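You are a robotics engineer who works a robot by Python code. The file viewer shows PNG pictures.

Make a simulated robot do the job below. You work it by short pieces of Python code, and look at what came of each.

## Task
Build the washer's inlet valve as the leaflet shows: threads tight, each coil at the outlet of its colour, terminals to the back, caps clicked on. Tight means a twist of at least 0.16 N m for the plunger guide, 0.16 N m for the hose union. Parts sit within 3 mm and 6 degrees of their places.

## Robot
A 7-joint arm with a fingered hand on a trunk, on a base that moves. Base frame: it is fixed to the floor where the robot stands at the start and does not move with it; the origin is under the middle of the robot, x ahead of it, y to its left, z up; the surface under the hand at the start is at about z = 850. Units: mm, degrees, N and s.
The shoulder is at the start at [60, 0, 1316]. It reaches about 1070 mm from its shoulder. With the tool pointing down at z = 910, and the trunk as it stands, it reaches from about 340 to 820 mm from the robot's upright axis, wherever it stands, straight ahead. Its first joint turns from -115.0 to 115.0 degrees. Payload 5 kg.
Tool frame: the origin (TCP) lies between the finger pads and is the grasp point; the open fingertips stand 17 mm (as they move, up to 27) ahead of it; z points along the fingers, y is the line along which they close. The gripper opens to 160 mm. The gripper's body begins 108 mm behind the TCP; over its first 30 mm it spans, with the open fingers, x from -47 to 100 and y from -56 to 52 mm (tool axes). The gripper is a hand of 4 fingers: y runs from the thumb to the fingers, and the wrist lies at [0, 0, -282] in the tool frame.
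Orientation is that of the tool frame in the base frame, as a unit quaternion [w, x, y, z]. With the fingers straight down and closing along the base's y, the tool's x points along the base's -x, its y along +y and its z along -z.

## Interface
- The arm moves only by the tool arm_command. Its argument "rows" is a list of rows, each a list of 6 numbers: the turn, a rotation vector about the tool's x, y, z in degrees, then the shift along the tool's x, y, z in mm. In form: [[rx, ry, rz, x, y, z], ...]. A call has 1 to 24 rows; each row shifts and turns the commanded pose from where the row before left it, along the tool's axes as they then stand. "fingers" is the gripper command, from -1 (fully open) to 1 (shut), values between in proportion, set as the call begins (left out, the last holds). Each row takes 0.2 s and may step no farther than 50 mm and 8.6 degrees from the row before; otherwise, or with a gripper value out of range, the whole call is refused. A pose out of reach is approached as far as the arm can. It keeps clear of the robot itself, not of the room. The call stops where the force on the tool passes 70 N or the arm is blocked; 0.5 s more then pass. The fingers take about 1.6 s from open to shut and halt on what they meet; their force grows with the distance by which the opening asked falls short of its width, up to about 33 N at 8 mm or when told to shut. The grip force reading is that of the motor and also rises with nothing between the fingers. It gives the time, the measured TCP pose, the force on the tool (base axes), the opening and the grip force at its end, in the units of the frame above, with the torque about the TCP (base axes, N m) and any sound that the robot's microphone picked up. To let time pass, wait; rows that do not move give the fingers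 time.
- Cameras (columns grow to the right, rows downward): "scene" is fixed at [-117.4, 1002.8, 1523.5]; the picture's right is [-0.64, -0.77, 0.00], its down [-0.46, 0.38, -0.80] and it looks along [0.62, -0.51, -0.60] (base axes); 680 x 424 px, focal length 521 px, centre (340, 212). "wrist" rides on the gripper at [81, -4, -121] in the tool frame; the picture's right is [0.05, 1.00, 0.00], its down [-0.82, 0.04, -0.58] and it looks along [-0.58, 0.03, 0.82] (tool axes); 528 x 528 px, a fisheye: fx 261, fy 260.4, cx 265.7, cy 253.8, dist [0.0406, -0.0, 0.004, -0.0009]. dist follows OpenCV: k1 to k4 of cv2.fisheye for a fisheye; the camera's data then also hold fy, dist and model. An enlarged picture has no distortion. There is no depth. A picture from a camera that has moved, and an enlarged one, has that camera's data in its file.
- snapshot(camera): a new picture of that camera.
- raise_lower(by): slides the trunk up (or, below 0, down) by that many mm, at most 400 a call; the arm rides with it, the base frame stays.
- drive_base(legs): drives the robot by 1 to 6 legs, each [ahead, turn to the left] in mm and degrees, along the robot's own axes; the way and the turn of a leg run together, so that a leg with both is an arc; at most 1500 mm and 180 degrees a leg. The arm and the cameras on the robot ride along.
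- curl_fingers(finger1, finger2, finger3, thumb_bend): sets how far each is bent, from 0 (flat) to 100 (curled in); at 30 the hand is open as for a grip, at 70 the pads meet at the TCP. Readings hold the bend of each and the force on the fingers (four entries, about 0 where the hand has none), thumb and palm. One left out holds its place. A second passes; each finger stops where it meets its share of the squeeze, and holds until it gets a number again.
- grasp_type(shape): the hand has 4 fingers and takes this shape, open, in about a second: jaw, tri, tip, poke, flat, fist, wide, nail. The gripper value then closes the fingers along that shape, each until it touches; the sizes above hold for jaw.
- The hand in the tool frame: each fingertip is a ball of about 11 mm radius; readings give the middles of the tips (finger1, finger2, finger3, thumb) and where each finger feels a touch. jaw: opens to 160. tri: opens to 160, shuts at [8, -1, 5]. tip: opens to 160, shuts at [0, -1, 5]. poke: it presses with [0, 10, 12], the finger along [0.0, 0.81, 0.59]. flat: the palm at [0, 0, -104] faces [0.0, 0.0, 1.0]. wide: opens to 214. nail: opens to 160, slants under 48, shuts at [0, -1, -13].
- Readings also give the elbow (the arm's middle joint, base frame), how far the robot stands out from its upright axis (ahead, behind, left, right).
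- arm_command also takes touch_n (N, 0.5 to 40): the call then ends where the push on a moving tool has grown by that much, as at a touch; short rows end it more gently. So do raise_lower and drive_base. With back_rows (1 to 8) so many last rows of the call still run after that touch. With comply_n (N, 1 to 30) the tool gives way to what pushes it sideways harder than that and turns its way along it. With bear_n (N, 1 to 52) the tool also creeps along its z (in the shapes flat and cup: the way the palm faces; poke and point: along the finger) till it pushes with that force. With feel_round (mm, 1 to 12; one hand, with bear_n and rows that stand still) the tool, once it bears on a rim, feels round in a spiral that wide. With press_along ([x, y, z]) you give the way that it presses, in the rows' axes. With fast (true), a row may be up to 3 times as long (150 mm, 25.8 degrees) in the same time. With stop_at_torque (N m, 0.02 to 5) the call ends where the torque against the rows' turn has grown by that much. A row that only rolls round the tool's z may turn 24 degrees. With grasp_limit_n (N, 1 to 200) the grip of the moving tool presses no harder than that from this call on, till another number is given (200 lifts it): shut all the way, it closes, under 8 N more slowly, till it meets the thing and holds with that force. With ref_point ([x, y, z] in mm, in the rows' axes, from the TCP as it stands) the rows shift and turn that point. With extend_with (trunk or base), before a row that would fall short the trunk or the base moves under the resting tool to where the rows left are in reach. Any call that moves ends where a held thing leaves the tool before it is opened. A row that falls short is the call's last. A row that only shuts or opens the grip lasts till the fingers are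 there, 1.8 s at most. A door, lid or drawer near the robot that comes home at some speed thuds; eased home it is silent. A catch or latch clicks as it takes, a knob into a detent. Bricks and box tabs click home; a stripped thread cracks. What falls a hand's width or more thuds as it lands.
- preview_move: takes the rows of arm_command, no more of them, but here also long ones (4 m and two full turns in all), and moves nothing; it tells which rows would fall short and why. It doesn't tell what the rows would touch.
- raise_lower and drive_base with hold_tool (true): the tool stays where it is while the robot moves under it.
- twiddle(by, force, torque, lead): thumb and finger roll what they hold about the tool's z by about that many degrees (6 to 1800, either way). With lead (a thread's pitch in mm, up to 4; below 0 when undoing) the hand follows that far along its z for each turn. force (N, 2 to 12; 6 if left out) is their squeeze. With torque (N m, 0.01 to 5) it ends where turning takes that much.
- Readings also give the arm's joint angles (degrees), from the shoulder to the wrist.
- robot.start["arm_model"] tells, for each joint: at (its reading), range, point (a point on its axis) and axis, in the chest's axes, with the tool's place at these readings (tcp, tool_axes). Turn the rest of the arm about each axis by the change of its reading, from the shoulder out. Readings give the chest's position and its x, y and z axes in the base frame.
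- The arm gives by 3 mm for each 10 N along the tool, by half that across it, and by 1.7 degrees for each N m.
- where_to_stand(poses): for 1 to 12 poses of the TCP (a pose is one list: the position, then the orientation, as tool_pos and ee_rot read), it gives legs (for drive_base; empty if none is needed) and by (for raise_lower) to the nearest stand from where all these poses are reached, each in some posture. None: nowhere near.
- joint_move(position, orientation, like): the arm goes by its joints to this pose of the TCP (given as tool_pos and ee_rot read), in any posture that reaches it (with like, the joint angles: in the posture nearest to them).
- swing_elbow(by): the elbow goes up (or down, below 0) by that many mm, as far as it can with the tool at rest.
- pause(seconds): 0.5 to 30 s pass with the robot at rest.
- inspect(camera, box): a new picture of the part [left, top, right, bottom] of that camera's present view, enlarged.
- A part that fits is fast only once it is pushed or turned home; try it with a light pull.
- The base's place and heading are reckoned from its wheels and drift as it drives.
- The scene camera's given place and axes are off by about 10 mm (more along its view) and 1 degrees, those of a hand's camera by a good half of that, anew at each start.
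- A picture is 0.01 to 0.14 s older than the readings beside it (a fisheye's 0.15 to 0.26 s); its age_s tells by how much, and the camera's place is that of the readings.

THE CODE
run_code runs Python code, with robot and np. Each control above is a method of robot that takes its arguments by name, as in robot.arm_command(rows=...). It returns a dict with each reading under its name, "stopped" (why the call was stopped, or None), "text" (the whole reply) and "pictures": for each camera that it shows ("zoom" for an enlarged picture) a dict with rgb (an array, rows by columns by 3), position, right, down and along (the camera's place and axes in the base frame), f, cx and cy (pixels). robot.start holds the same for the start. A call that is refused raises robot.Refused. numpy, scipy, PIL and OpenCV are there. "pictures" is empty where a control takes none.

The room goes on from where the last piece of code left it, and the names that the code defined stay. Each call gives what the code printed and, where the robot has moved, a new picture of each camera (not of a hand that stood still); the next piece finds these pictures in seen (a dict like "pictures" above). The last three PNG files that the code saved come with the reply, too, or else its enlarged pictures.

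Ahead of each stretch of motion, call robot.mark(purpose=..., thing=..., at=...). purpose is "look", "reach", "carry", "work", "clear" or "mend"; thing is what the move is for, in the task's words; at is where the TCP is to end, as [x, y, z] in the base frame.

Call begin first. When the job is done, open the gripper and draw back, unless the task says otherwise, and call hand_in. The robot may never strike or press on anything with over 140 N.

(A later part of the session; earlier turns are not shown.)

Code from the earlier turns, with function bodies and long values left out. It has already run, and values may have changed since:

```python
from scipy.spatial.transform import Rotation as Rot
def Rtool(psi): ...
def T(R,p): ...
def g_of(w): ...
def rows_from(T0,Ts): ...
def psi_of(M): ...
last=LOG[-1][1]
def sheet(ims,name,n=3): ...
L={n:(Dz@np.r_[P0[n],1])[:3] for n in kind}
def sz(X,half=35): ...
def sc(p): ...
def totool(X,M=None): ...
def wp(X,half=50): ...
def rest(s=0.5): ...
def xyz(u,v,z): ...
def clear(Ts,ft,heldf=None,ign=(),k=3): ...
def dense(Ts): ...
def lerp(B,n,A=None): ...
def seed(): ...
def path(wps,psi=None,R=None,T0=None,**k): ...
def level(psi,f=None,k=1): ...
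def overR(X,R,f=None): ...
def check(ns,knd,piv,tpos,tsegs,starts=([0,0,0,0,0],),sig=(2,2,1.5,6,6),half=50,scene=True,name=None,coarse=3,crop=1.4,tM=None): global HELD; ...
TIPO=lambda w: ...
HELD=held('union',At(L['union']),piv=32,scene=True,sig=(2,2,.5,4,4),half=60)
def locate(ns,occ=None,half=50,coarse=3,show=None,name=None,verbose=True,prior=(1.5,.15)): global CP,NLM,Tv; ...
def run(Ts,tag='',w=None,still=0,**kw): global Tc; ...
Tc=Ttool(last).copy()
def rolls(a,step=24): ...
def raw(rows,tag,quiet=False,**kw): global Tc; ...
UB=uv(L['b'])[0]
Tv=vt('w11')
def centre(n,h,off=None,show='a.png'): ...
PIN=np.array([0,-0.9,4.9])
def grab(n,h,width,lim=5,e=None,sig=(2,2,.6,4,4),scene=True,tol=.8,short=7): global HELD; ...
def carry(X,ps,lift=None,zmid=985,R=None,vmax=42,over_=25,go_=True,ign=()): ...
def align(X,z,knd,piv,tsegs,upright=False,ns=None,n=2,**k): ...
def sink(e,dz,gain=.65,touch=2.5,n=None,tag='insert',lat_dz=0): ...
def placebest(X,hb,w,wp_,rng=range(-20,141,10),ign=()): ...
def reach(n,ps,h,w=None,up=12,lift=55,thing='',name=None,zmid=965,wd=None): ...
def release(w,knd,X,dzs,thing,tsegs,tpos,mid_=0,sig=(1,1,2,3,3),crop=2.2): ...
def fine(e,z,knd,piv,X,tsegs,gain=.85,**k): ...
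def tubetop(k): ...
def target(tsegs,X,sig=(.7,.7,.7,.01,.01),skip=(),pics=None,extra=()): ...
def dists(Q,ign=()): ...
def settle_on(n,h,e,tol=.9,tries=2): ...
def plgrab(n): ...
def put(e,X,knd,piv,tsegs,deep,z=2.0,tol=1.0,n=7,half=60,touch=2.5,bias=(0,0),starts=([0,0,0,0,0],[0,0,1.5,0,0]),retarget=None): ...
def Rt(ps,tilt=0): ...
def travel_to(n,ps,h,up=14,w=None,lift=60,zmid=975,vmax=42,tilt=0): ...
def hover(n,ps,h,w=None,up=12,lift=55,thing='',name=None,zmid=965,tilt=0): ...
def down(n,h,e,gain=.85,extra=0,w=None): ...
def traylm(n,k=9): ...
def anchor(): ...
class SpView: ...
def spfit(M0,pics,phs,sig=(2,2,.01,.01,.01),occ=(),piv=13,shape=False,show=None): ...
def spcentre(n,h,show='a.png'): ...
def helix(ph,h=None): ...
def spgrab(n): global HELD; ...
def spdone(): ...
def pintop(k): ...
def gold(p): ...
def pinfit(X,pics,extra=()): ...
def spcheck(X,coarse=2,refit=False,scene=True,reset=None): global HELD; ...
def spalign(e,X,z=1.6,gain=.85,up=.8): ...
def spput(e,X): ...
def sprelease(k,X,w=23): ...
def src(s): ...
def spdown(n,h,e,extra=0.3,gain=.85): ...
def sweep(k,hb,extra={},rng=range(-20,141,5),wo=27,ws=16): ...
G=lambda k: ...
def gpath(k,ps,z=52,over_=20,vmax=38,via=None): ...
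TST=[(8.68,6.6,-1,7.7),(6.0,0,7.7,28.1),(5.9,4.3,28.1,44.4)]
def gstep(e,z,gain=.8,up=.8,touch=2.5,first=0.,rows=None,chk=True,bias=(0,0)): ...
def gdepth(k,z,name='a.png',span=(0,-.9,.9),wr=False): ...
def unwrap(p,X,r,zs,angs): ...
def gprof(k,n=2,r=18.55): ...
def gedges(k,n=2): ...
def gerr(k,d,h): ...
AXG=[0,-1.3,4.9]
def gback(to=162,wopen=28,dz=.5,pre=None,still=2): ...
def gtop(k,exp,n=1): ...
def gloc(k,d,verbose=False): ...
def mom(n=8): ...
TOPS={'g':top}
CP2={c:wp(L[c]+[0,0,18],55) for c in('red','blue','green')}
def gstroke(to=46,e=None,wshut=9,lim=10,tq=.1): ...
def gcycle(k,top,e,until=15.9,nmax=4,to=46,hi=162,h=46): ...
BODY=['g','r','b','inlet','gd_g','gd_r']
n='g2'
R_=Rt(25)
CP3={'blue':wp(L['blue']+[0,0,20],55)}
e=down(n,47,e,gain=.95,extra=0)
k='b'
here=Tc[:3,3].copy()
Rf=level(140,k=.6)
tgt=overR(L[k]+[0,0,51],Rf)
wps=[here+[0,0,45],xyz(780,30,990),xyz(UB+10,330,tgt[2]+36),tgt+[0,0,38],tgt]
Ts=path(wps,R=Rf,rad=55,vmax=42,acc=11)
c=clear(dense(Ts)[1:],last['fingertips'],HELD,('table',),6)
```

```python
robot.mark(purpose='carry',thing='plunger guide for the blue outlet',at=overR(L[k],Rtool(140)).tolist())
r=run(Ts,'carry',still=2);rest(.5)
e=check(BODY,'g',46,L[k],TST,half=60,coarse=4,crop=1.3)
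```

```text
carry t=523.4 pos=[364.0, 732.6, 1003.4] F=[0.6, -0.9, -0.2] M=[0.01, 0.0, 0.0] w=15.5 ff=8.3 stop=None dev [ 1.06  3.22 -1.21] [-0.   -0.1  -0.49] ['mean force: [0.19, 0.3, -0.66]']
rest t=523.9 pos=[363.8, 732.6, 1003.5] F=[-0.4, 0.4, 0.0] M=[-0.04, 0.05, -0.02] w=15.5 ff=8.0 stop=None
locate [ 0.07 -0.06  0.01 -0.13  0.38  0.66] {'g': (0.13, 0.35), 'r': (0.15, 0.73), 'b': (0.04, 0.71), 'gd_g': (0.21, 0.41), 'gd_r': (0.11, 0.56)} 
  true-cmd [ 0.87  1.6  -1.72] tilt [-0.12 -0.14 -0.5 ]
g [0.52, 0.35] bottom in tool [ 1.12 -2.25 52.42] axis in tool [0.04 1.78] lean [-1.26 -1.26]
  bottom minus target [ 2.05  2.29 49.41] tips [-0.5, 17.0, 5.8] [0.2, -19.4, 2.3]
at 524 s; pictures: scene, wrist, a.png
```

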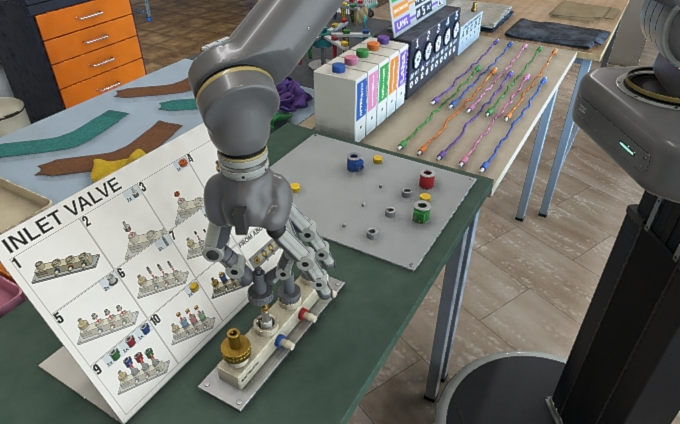

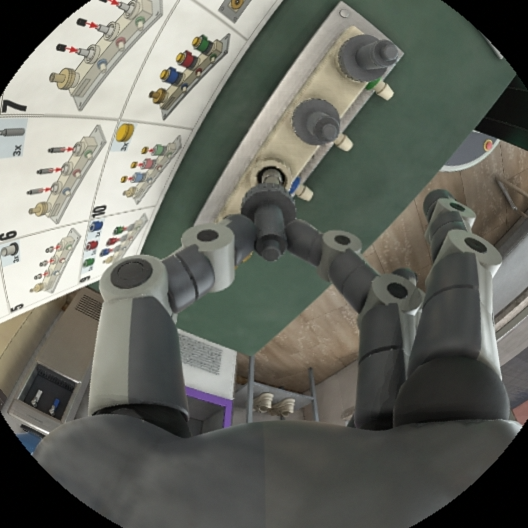

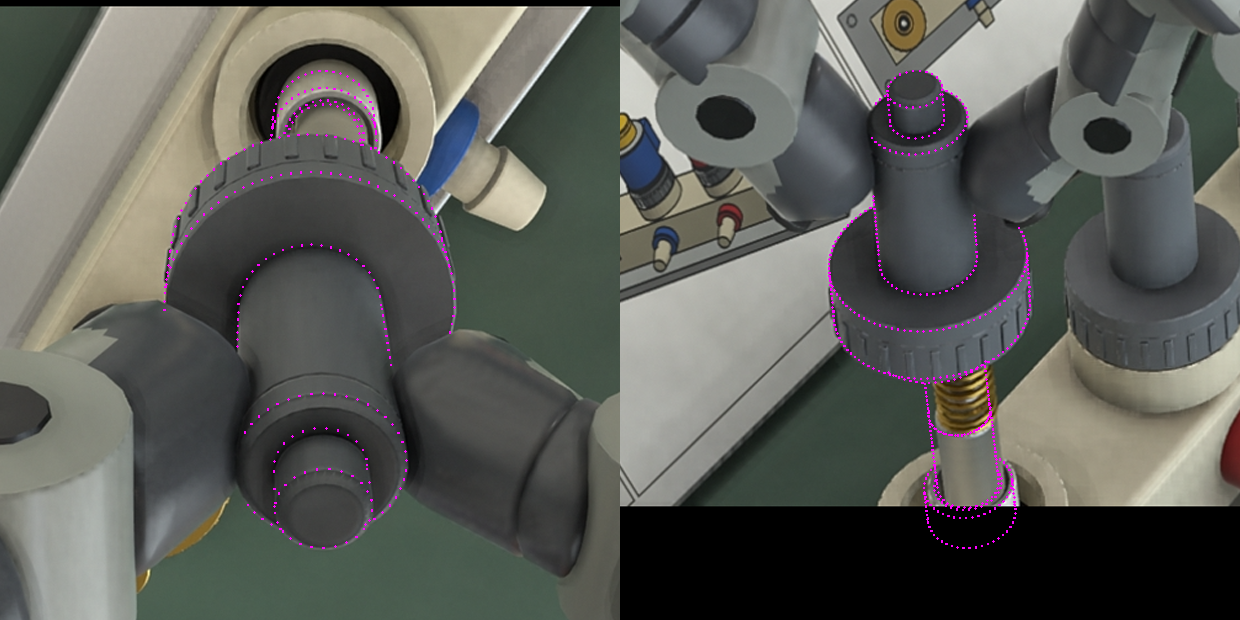

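```python
def gstep(e,z,gain=.8,up=.8,touch=2.5,first=0.,rows=None,chk=True,bias=(0,0),lb_=(0,0),n1=1):
    a=HELD['M'][:3,2]-np.r_[np.radians(lb_),0];Rw=Rot.from_rotvec(np.cross(a,[0,0,1.])*up).as_matrix();B=HELD['p']
    goal=B-np.r_[gain*(e[:2]-np.array(bias)),first];Tn=T(Rw@Tv[:3,:3],goal+Rw@(Tv[:3,3]-B));A=Tc@np.linalg.inv(Tv)@Tn
    Bm=A.copy();Bm[2,3]-=e[2]-first-z
    r=run(lerp(A,n1)+lerp(Bm,rows or max(1,int(np.ceil((e[2]-first-z)/4))),A),'lower',touch_n=touch);rest(.7)
    if chk: return check(BODY,'g',46,L[k],TST,half=60,coarse=2,crop=1.3)
e=gstep(e,37,first=2,gain=.9,up=.7,touch=2.0,bias=(-.8,-1.0),n1=2,lb_=(.3,-.4))
```

```text
lower t=525.4 pos=[362.2, 731.2, 990.3] F=[0.6, -0.1, 0.1] M=[0.0, 0.01, -0.01] w=15.5 ff=8.6 stop=None dev [ 0.81  4.25 -1.96] [-0.3  -0.   -0.38] []
rest t=526.1 pos=[362.4, 731.3, 990.7] F=[-0.6, -0.6, -1.2] M=[-0.01, -0.02, -0.03] w=15.5 ff=8.0 stop=None
locate [ 0.06 -0.09  0.06 -1.06 -1.39  1.01] {'g': (0.16, 0.49), 'r': (0.17, 0.66), 'b': (0.05, 0.65), 'gd_g': (0.32, 0.49), 'gd_r': (0.17, 0.61)} 
  true-cmd [ 0.82  1.54 -1.22] tilt [-0.92  1.12 -0.43]
g [0.54, 0.42] bottom in tool [ 0.49 -2.2  52.2 ] axis in tool [0.68 1.74] lean [ 0.51 -0.85]
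  bottom minus target [-1.21 -0.55 37.74] tips [-0.5, 17.0, 5.8] [0.2, -19.4, 2.3]
at 526 s; pictures: scene, wrist, a.png
```

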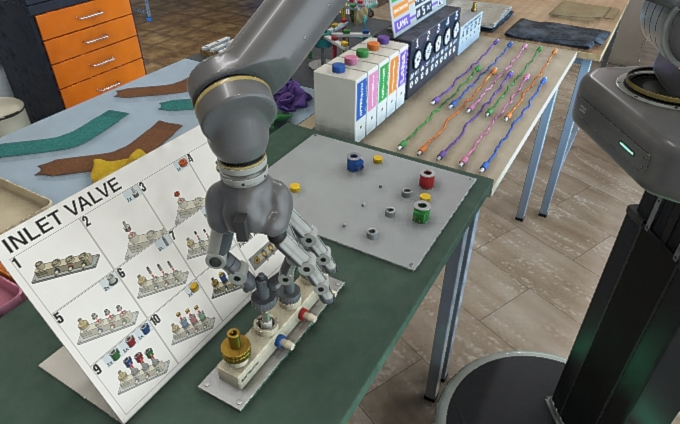

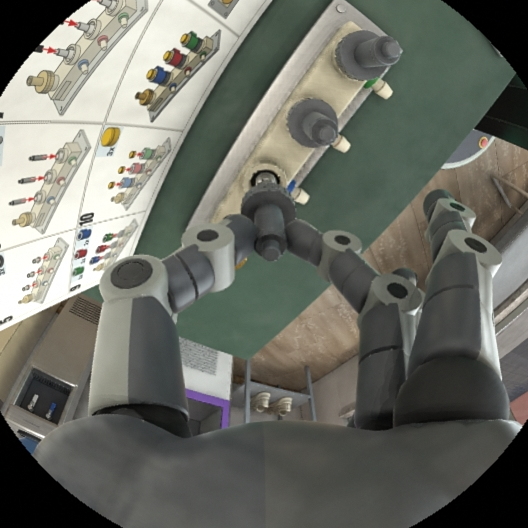

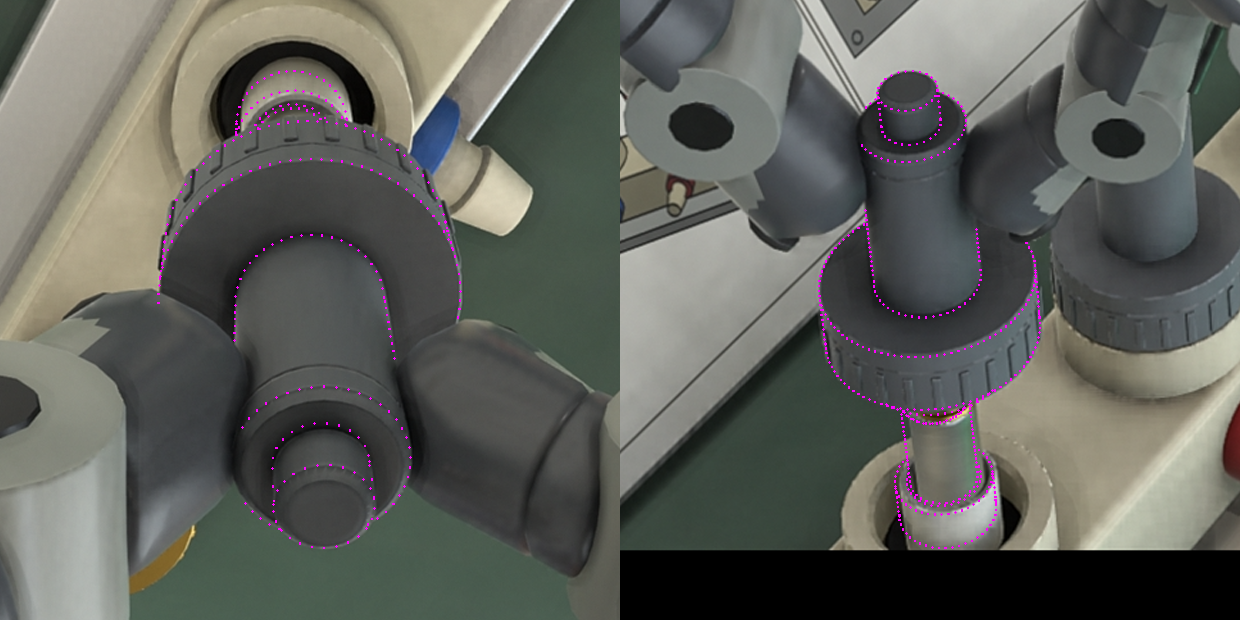

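```python
e=gstep(e,11.5,gain=.7,up=0,touch=2.0,bias=(-.7,-.8))
```

```text
lower t=528.1 pos=[362.3, 732.4, 965.1] F=[0.4, 0.1, -0.5] M=[-0.02, 0.01, 0.0] w=15.5 ff=8.1 stop=None dev [ 0.55  5.62 -0.93] [-0.3  -0.   -0.38] []
rest t=528.8 pos=[362.3, 732.2, 965.3] F=[0.0, -0.1, -0.5] M=[0.0, 0.01, -0.02] w=15.5 ff=7.6 stop=None
locate [ 0.09 -0.09  0.04 -1.16  0.58 -1.6 ] {'g': (0.15, 0.52), 'r': (0.14, 0.82), 'b': (0.06, 0.6), 'gd_g': (0.31, 0.36), 'gd_r': (0.19, 0.59)} 
  true-cmd [-0.72  3.38  0.07] tilt [-0.87  1.06 -0.43]
g [0.57, 0.4] bottom in tool [ 0.72 -2.15 52.21] axis in tool [0.45 1.67] lean [ 0.31 -0.7 ]
  bottom minus target [-2.19  0.98 12.79] tips [-0.5, 17.0, 5.8] [0.2, -19.4, 2.3]
at 529 s; pictures: scene, wrist, a.png
```

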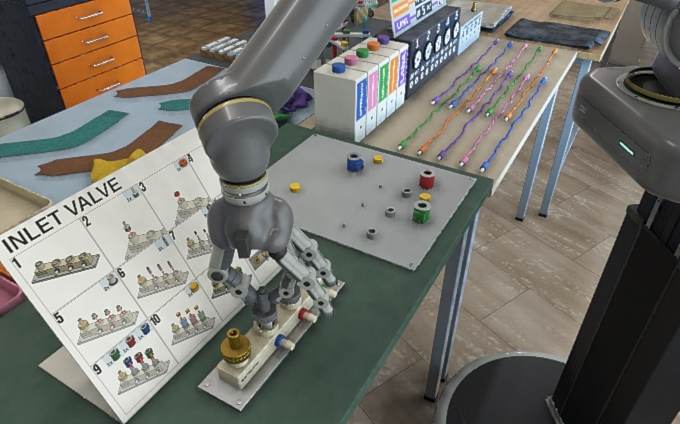

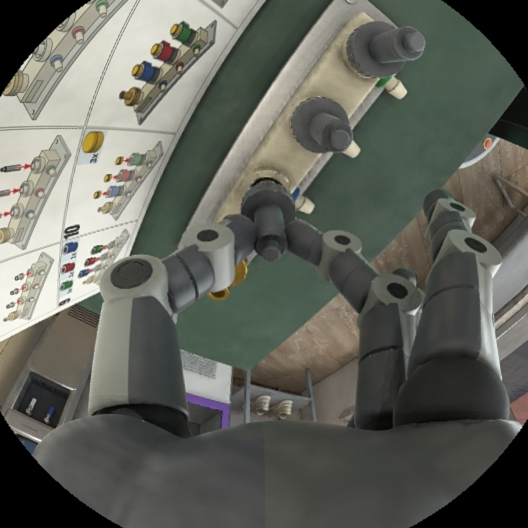

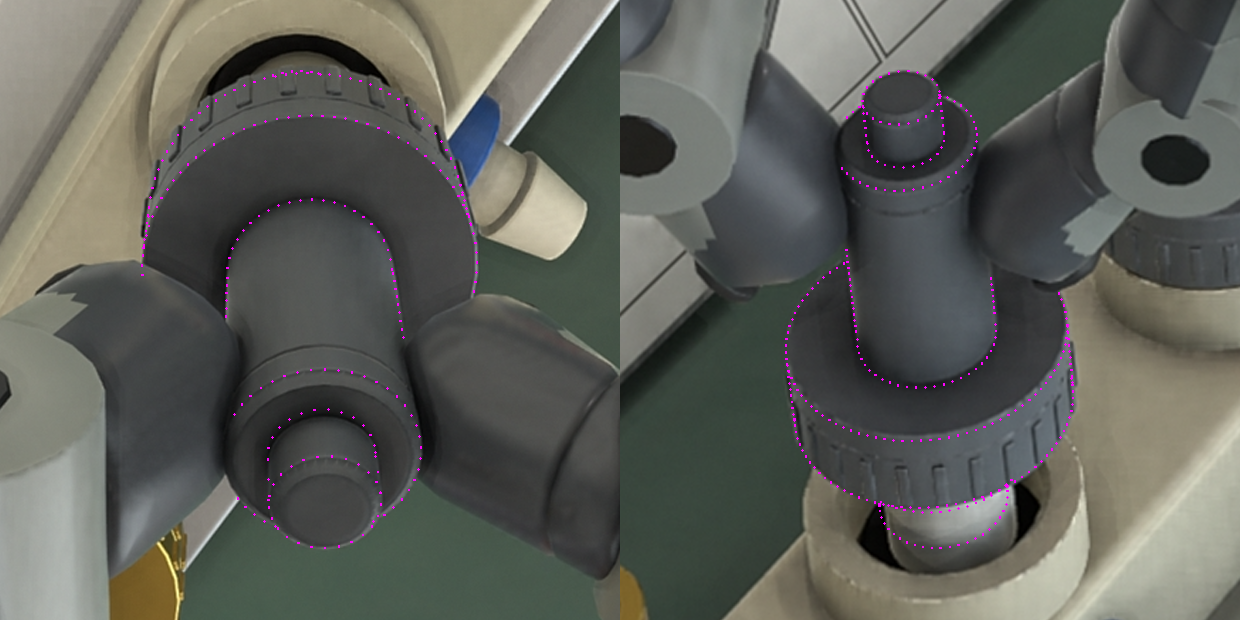

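```python
e=gstep(e,9.5,gain=.9,up=0,touch=2.5,bias=(-.3,-.3),n1=2,first=1,rows=1)
```

```text
lower t=529.7 pos=[364.2, 729.4, 960.8] F=[-0.2, 0.2, 0.0] M=[0.01, 0.03, -0.01] w=15.5 ff=7.9 stop=None dev [ 0.75  3.77 -1.93] [-0.3  -0.   -0.49] []
rest t=530.5 pos=[364.1, 729.5, 960.9] F=[0.2, -0.6, -0.1] M=[0.01, 0.01, -0.01] w=15.5 ff=8.3 stop=None
locate [ 0.03 -0.11 -0.   -1.46 -0.16  0.08] {'g': (0.12, 0.52), 'r': (0.12, 0.8), 'b': (0.11, 0.69), 'gd_g': (0.29, 0.38), 'gd_r': (0.29, 0.63)} 
  true-cmd [-0.35  2.93 -1.83] tilt [-1.    1.07 -0.45]
g [0.6, 0.42] bottom in tool [ 0.38 -2.17 51.88] axis in tool [1.02 1.72] lean [ 0.73 -0.98]
  bottom minus target [-0.37 -0.49  7.92] tips [-0.5, 17.0, 5.8] [0.2, -19.4, 2.3]
at 531 s; pictures: scene, wrist, a.png
```

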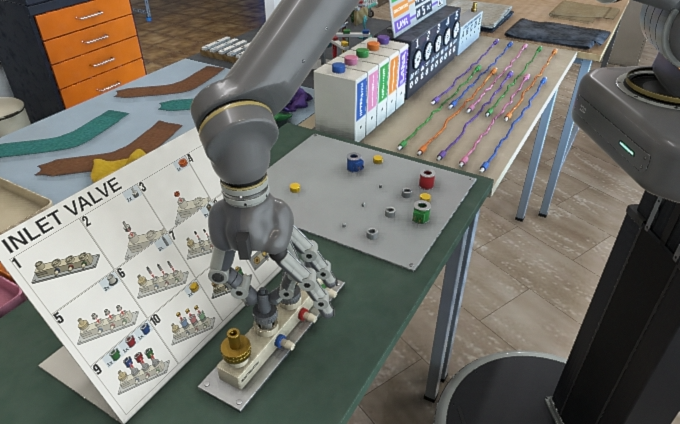

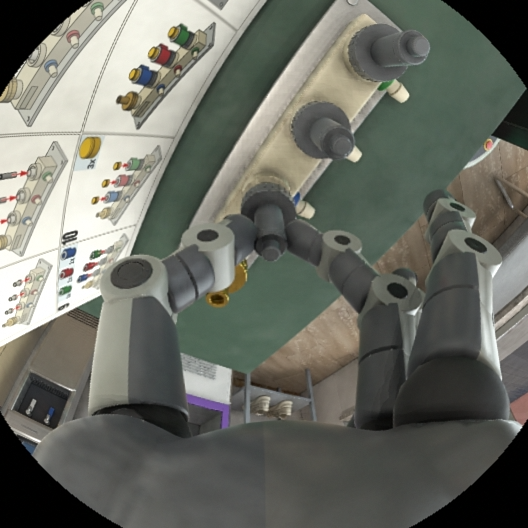

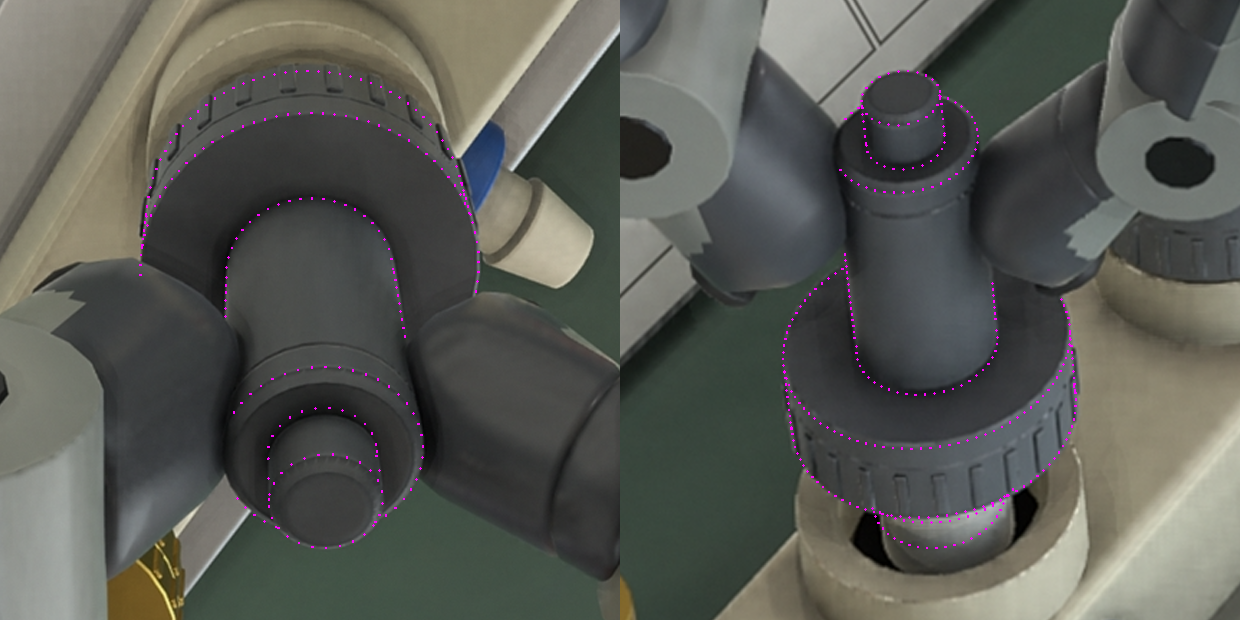

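```python
e=gstep(e,-3.5,gain=.7,up=0,touch=3.0,rows=5)
top,q=gtop(k,20.3);print(last['mean force'])
```

```text
lower t=532.2 pos=[363.8, 731.5, 952.3] F=[-1.9, 0.7, -0.4] M=[-0.02, 0.0, 0.03] w=15.4 ff=7.9 stop=stopped in row 6: the force on the tool changed by as much as was asked; the commanded pose now lies on the row's line, as far along as the tool got dev [ 0.09  5.52 -1.83] [-0.3  -0.   -0.38] []
rest t=532.9 pos=[363.9, 731.5, 952.1] F=[-1.7, 1.0, -0.3] M=[-0.02, 0.01, 0.01] w=15.2 ff=8.0 stop=None
locate [ 0.01 -0.16  0.02 -0.62  0.22 -1.09] {'g': (0.11, 0.54), 'r': (0.13, 0.85), 'b': (0.13, 0.8), 'gd_g': (0.24, 0.41), 'gd_r': (0.33, 0.58)} 
  true-cmd [-0.31  3.41 -1.76] tilt [-0.93  1.15 -0.45]
g [0.61, 0.37] bottom in tool [ 0.14 -2.   51.8 ] axis in tool [0.73 1.49] lean [ 0.73 -0.69]
  bottom minus target [-0.43  0.42 -0.52] tips [-0.5, 17.0, 5.8] [0.7, -18.7, 2.6]
   nut top 20.5 -1.83 rim 0.4 -4.87
[-2.54, 1.26, -0.36]
at 533 s; pictures: scene, wrist, a.png
```

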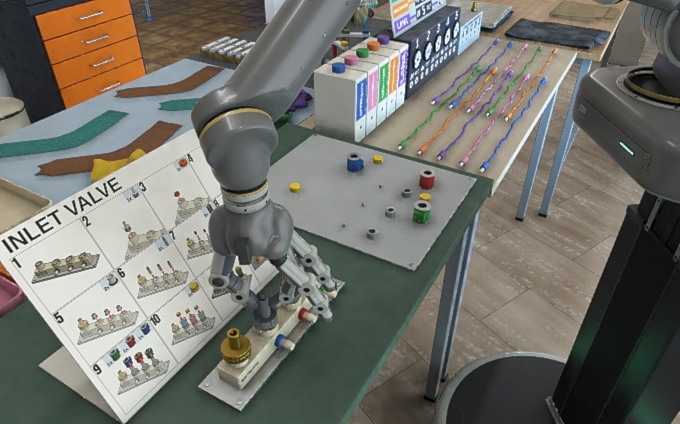

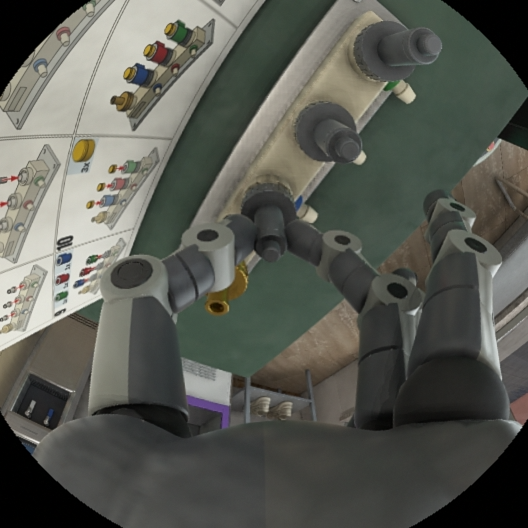

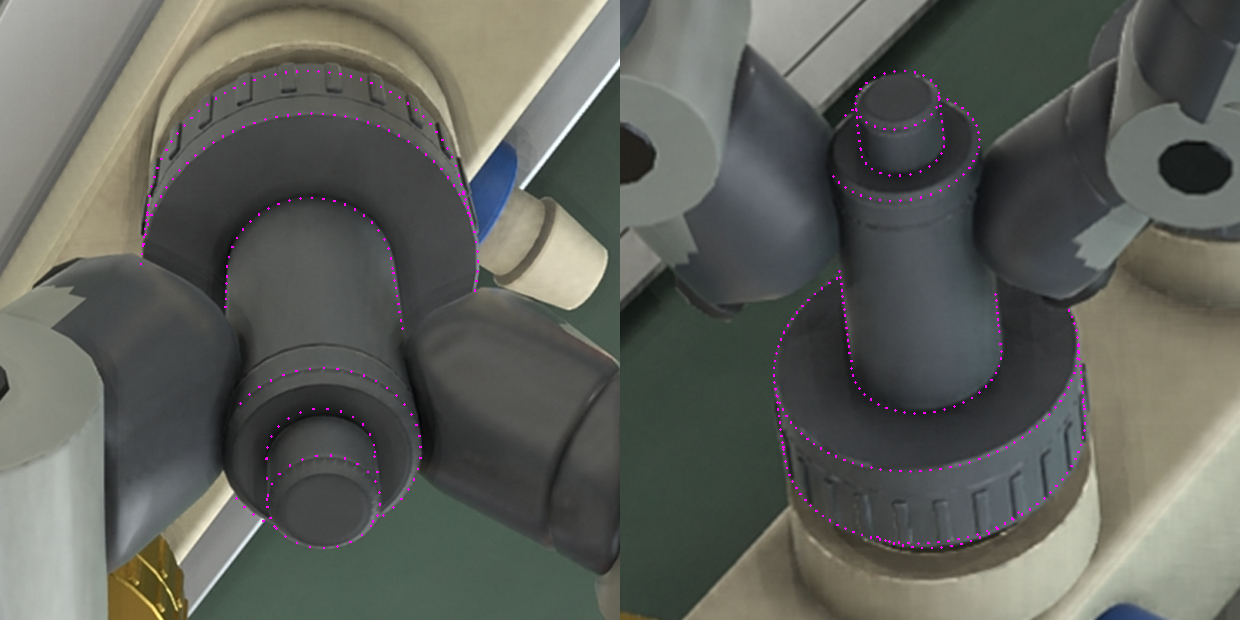

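```python
for hb in(46,43,41):
    for rg in(range(-20,30,5),range(30,166,5)): sweep('b',hb,rng=rg,wo=28)
for to in(155,160,165): print(to,robot.preview_move(rows=[[0,0,-x,0,0,0] for x in rolls(to-psi_of(Tc))])['text'][:80])
print(last['joint angles'])
```

```text
b 46 [(10.0, 'gd_r', 10), (10.0, 'gd_r', 10), (10.0, 'gd_r', 10), (10.0, 'gd_r', 10), (8.6, 'union', 0)]
b 46 [(10.1, 'gd_r', 30), (10.1, 'gd_r', 30), (10.1, 'gd_r', 30), (10.1, 'gd_r', 30), (8.7, 'union', 40)]
b 43 [(8.4, 'gd_r', 10), (8.4, 'gd_r', 10), (8.4, 'gd_r', 10), (8.4, 'gd_r', 10), (7.7, 'union', 0)]
b 43 [(8.5, 'gd_r', 30), (8.5, 'gd_r', 30), (8.5, 'gd_r', 30), (8.5, 'gd_r', 30), (7.8, 'union', 40)]
b 41 [(7.3, 'gd_r', 10), (7.3, 'gd_r', 10), (7.3, 'gd_r', 10), (7.3, 'gd_r', 10), (6.9, 'union', 0)]
b 41 [(7.4, 'gd_r', 30), (7.4, 'gd_r', 30), (7.4, 'gd_r', 30), (7.4, 'gd_r', 30), (7.0, 'union', 40)]
155 every row is in reach
fingertips at the last pose, as now bent (base frame): [[3
160 every row is in reach
fingertips at the last pose, as now bent (base frame): [[3
165 every row is in reach
fingertips at the last pose, as now bent (base frame): [[3
[14.2, 62.8, 37.0, 82.5, -58.5, 59.7, -153.7]
at 533 s; pictures: scene, wrist
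```

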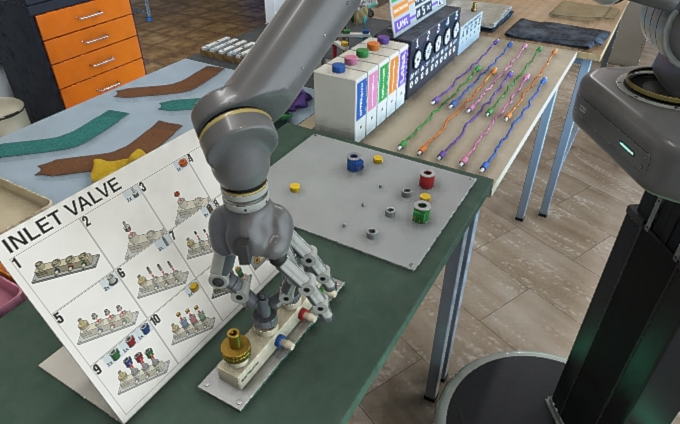

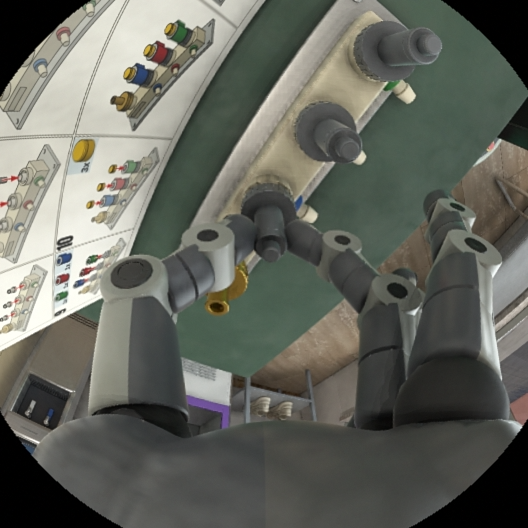

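```python
robot.mark(purpose='work',thing='plunger guide at the blue outlet',at=Tc[:3,3].tolist())
tl=Rot.from_matrix(Tv[:3,:3].T@Rtool(psi_of(Tv))).as_rotvec(degrees=True)
r=raw([[0,0,x,0,0,0] for x in rolls(155)],'turn',ref_point=[.3,-1.0,4.9],stop_at_torque=.1)
if not r['stopped']:
    a=np.radians(-155);tl2=np.array([[np.cos(a),-np.sin(a)],[np.sin(a),np.cos(a)]])@tl[:2]
    r=gback(158,pre=[*(tl2*.9),0,0,0,0],dz=0,still=1)
    top,q=gtop(k,19.75);e=gerr(k,top-20.5,46);sheet([q['rgb']],'a.png')
```

```text
turn t=535.0 pos=[364.2, 731.9, 952.5] F=[-3.7, 0.6, -2.4] M=[0.04, 0.0, 0.01] w=14.7 ff=8.5 stop=None psi -15.8 j7 -14.4 [0.1, 5.9, 0.0] []
back t=539.5 pos=[364.6, 729.4, 952.9] F=[-0.5, -0.3, 0.8] M=[0.04, 0.01, 0.0] w=27.9 ff=0.1 stop=None psi 158.1 j7 -169.5 [0.0, 0.1, 0.1] []
   nut top 19.75 -2.36 rim 0.4 -5.36
   lm 6 grip point minus pinch [-0.04 -1.39  2.1 ] tilt [-0.27 -0.21]
at 539 s; pictures: scene, wrist, a.png
```

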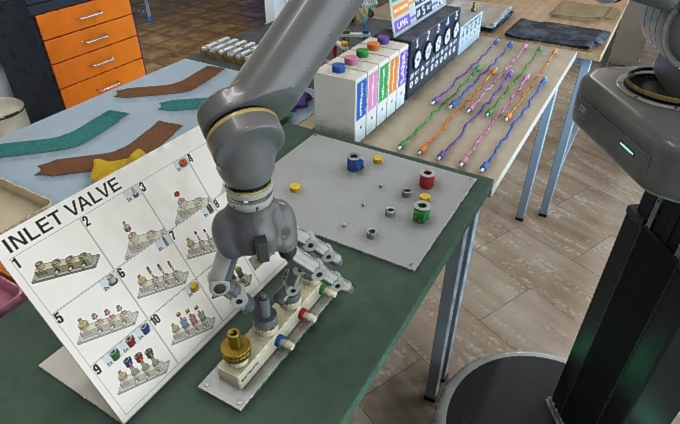

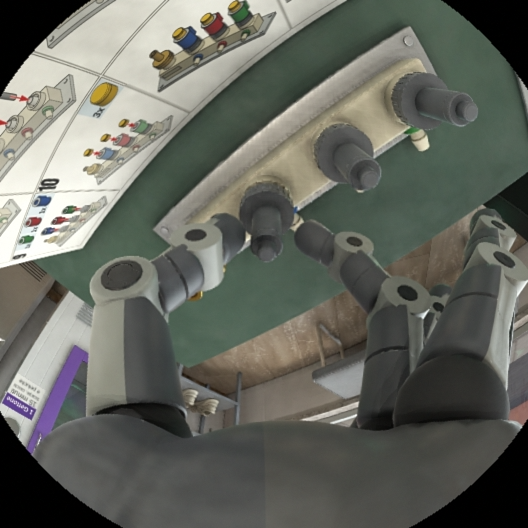

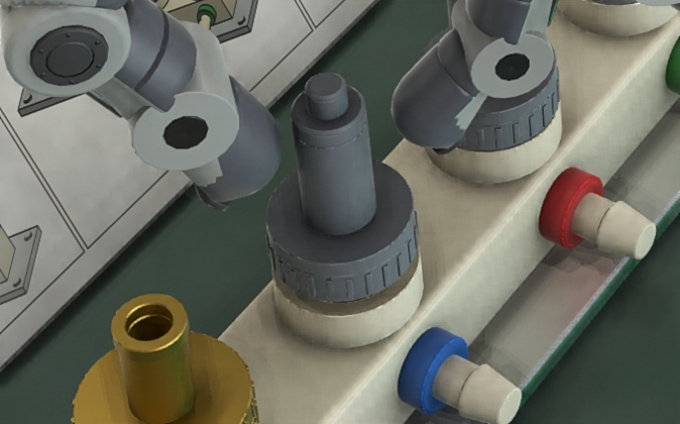

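```python
top,e=gcycle(k,top,e,until=16.1,nmax=3,hi=158,to=-15,h=48)
```

```text
turn t=542.2 pos=[362.7, 731.7, 951.7] F=[-4.6, -1.9, 0.0] M=[-0.01, 0.01, 0.03] w=14.5 ff=10.1 stop=None psi -15.4 j7 -13.5 [0.0, 7.4, 0.0] []
back t=546.0 pos=[365.6, 729.5, 952.7] F=[-0.2, 0.2, -0.6] M=[0.01, -0.02, 0.0] w=27.8 ff=0.1 stop=None psi 158.1 j7 -169.6 [0.0, 0.0, 0.1] []
   nut top 19.0 -2.02 rim 0.4 -5.71
   lm 6 grip point minus pinch [-0.7  -0.14  0.53] tilt [-0.25 -0.31]
turn t=549.1 pos=[362.5, 730.9, 951.7] F=[-4.7, -0.9, -0.7] M=[0.02, 0.02, 0.0] w=14.9 ff=9.9 stop=None psi -15.5 j7 -13.3 [0.0, 7.7, 0.0] []
back t=553.4 pos=[365.6, 731.1, 951.2] F=[0.6, -0.1, -0.4] M=[0.0, 0.01, -0.04] w=28.2 ff=0.1 stop=None psi 158.0 j7 -169.8 [0.0, 0.1, 0.1] []
   nut top 18.15 -2.38 rim 0.4 -5.9
   lm 4 grip point minus pinch [-0.71  0.56 -0.42] tilt [-0.28 -0.17]
turn t=556.4 pos=[363.4, 732.6, 949.9] F=[-2.8, 0.0, -0.3] M=[0.03, 0.03, 0.08] w=13.3 ff=9.9 stop=None psi -15.5 j7 -13.3 [0.0, 8.0, 0.0] []
back t=559.9 pos=[365.7, 730.5, 949.5] F=[0.1, -0.7, -0.4] M=[-0.04, -0.01, -0.02] w=27.0 ff=0.0 stop=None psi 158.1 j7 -169.5 [0.0, 0.0, 0.0] []
   nut top 17.35 -2.36 rim 0.4 -6.14
   lm 6 grip point minus pinch [-0.64  0.15 -1.01] tilt [-0.18 -0.33]
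at 560 s; pictures: scene, wrist, a.png
```

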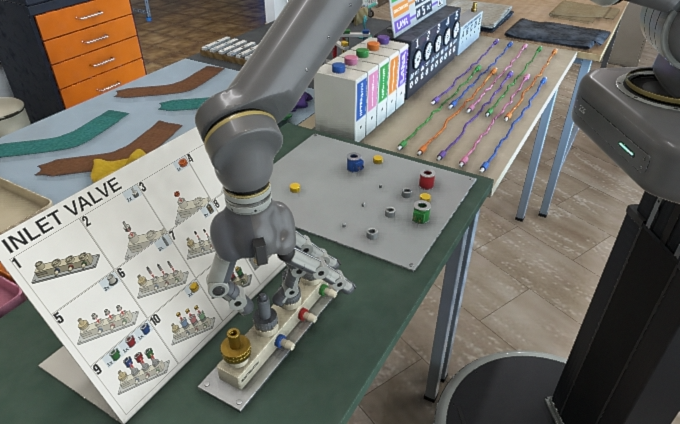

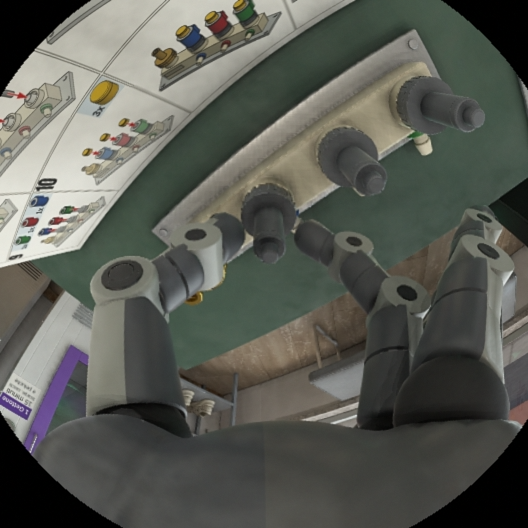

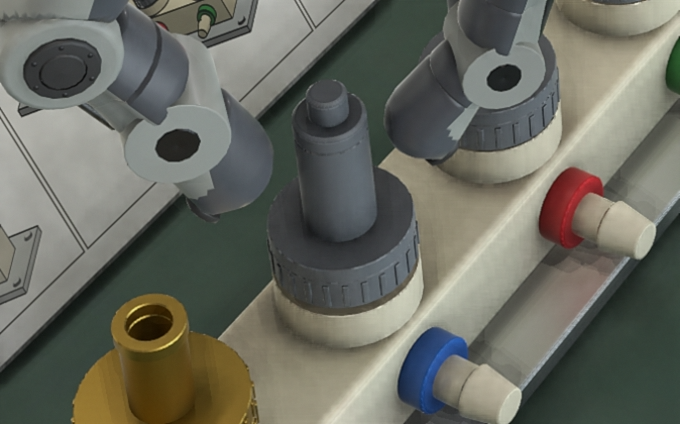

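```python
top,e=gcycle(k,top,e,until=16.1,nmax=2,hi=158,to=-15,h=48)
```

```text
turn t=563.0 pos=[362.4, 733.2, 950.6] F=[-5.6, -2.4, -0.4] M=[-0.01, 0.0, -0.01] w=13.1 ff=9.6 stop=None psi -15.6 j7 -12.8 [0.0, 8.0, 0.1] []
back t=567.2 pos=[364.5, 729.0, 949.8] F=[0.2, 0.6, 0.7] M=[-0.02, -0.02, 0.01] w=27.4 ff=0.0 stop=None psi 157.9 j7 -168.7 [0.0, 0.0, 0.0] []
   nut top 16.5 -2.37 rim 0.4 -6.46
   lm 6 grip point minus pinch [-0.61 -1.18  0.38] tilt [-0.07 -0.04]
turn t=570.7 pos=[363.1, 732.9, 949.9] F=[-2.7, -2.4, -0.3] M=[-0.01, -0.02, 0.05] w=15.3 ff=9.8 stop=None psi -15.5 j7 -12.5 [0.1, 6.6, 0.1] []
back t=574.4 pos=[365.0, 730.5, 948.6] F=[-0.7, -0.4, 0.0] M=[-0.02, 0.03, -0.02] w=27.9 ff=0.2 stop=None psi 158.1 j7 -168.8 [0.0, 0.0, 0.0] []
   nut top 15.7 -2.37 rim 0.4 -6.61
   lm 6 grip point minus pinch [-0.17  1.05  0.04] tilt [-0.33  0.1 ]
at 574 s; pictures: scene, wrist, a.png
```

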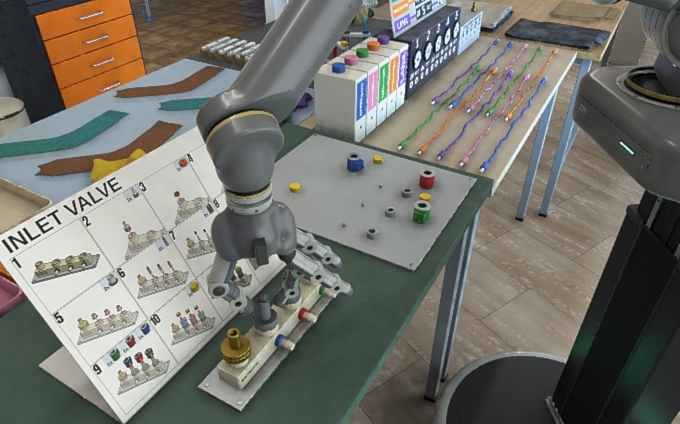

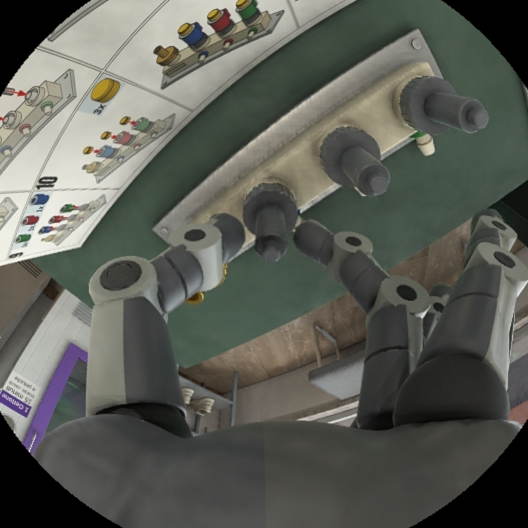

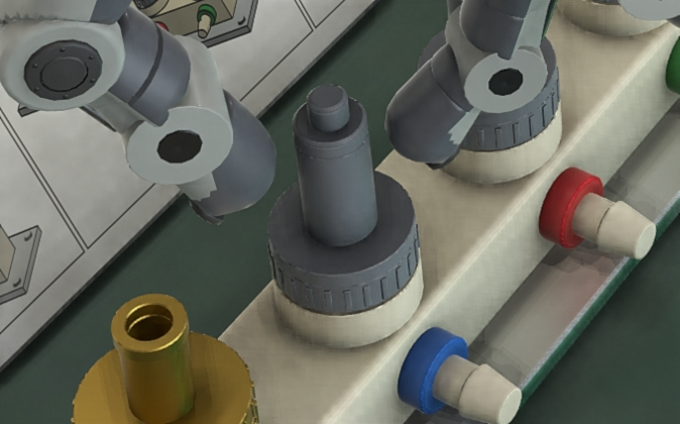

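```python
r=raw([[0,0,0,0,.7,.8],[0]*6,[0]*6,[0]*6],'grip',fingers=g_of(3),grasp_limit_n=33);print(r['fingertips'],r['finger forces'],r['touch'])
steps=[8,16,16,16,16,14,10,6]+[3]*16
r=raw([[0,0,x,0,0,0] for x in steps],'tighten',ref_point=AXG,stop_at_torque=.23);print(r['fingertips'],r['stopped'])
r=rest(.5);top,q=gtop(k,15.2)
```

```text
grip t=576.4 pos=[364.1, 729.1, 946.9] F=[0.7, -0.7, -1.9] M=[-0.08, 0.0, 0.02] w=14.5 ff=32.7 stop=None psi 158.0 j7 -168.7 [0.0, 28.3, 0.0] ['mean force: [0.57, -0.3, -0.12]']
[[29.4, 100.8, 1.7], [-0.1, 15.2, 4.8], [-30.1, 100.6, 2.3], [0.8, -20.0, 2.5]] [0.0, 28.3, 0.0, 0.0, 28.5, 0.0] [None, [-0.9, 8.3, 5.3], None, [-1.0, -9.6, 2.7]]
tighten t=584.2 pos=[361.4, 732.1, 946.9] F=[-1.4, -3.0, 0.3] M=[0.06, 0.08, 0.24] w=15.2 ff=32.7 stop=stopped in row 22: the torque grew by the amount asked; the commanded pose is now the measured one psi 16.9 j7 -40.1 [0.1, 29.8, 0.1] []
[[29.7, 98.4, 3.7], [0.1, 14.0, 5.5], [-30.5, 98.1, 4.3], [-0.2, -19.0, 3.5]] stopped in row 22: the torque grew by the amount asked; the commanded pose is now the measured one
rest t=584.7 pos=[361.3, 732.1, 946.9] F=[-0.4, -1.9, 0.2] M=[0.07, 0.11, 0.2] w=15.1 ff=32.8 stop=None
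   nut top 15.15 -2.31 rim 0.4 -6.97
at 585 s; pictures: scene, wrist, 1824_zoom.png
```

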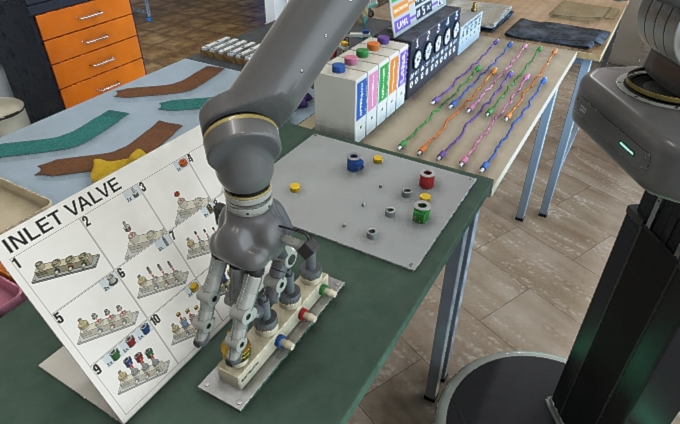

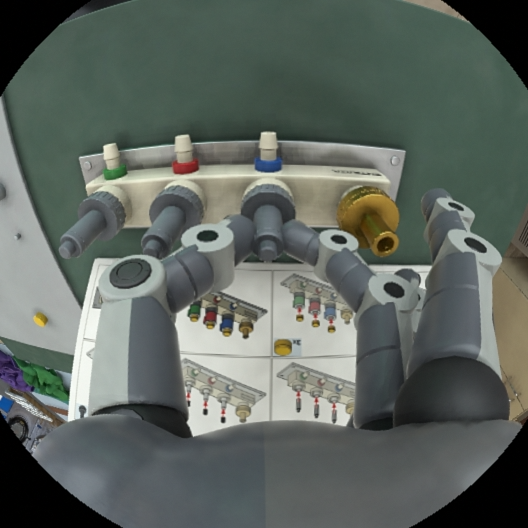

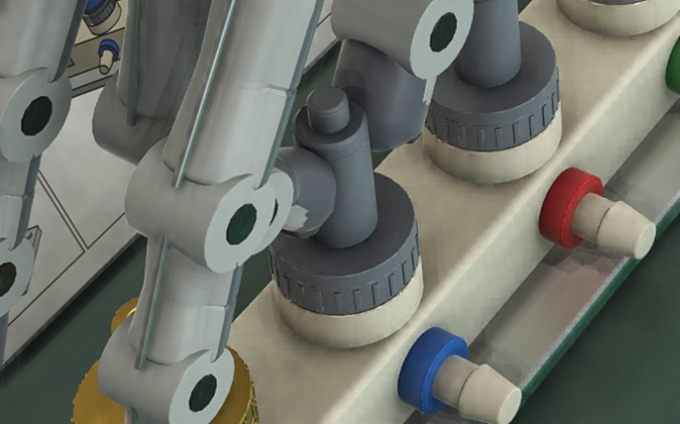

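```python
print(last['touch'],last['finger forces'])
robot.mark(purpose='clear',thing='plunger guide at the blue outlet',at=(Tc[:3,3]+[0,0,50]).tolist())
r=run([],'open',w=30,still=2,grasp_limit_n=8)
top,q=gtop(k,15.1);TOPS[k]=top;gloc(k,-5.4,True);seed()
BODY=['g','r','b','inlet','gd_g','gd_r','gd_b']
ims=[CP2['red']['rgb'],CP2['blue']['rgb'],CP2['green']['rgb'],CP3['blue']['rgb']]
SC={c:sc(sz(L[c]+[0,0,18])) for c in('red','green','blue')}
sheet(ims,'a.png',2);sheet([SC[c]['rgb'] for c in SC],'b.png',2)
```

```text
[None, [-1.4, 7.8, 4.6], None, [1.0, -10.2, 2.5]] [0.0, 30.0, 0.0, 0.1, 31.2, 0.0]
open t=586.8 pos=[361.5, 732.3, 947.0] F=[-0.6, 0.4, -1.0] M=[0.0, -0.02, -0.03] w=30.4 ff=0.0 stop=None dev [-2.8   3.77 -2.09] [-0.09  0.44 -0.23] ['mean force: [-0.13, -0.48, 0.03]']
   nut top 15.15 -2.24 rim 0.4 -7.08
locate [ 0.02  0.03 -0.01  0.91  0.55  1.22] {'g': (0.19, 0.59), 'r': (0.03, 1.0), 'b': (0.14, 0.75), 'inlet': (0.09, 0.92), 'gd_g': (0.45, 0.53), 'gd_b': (0.19, 0.54)} 
  true-cmd [-0.18  3.26 -1.54] tilt [-0.62  0.56 -0.25]
at 587 s; pictures: scene, wrist, a.png, b.png
```

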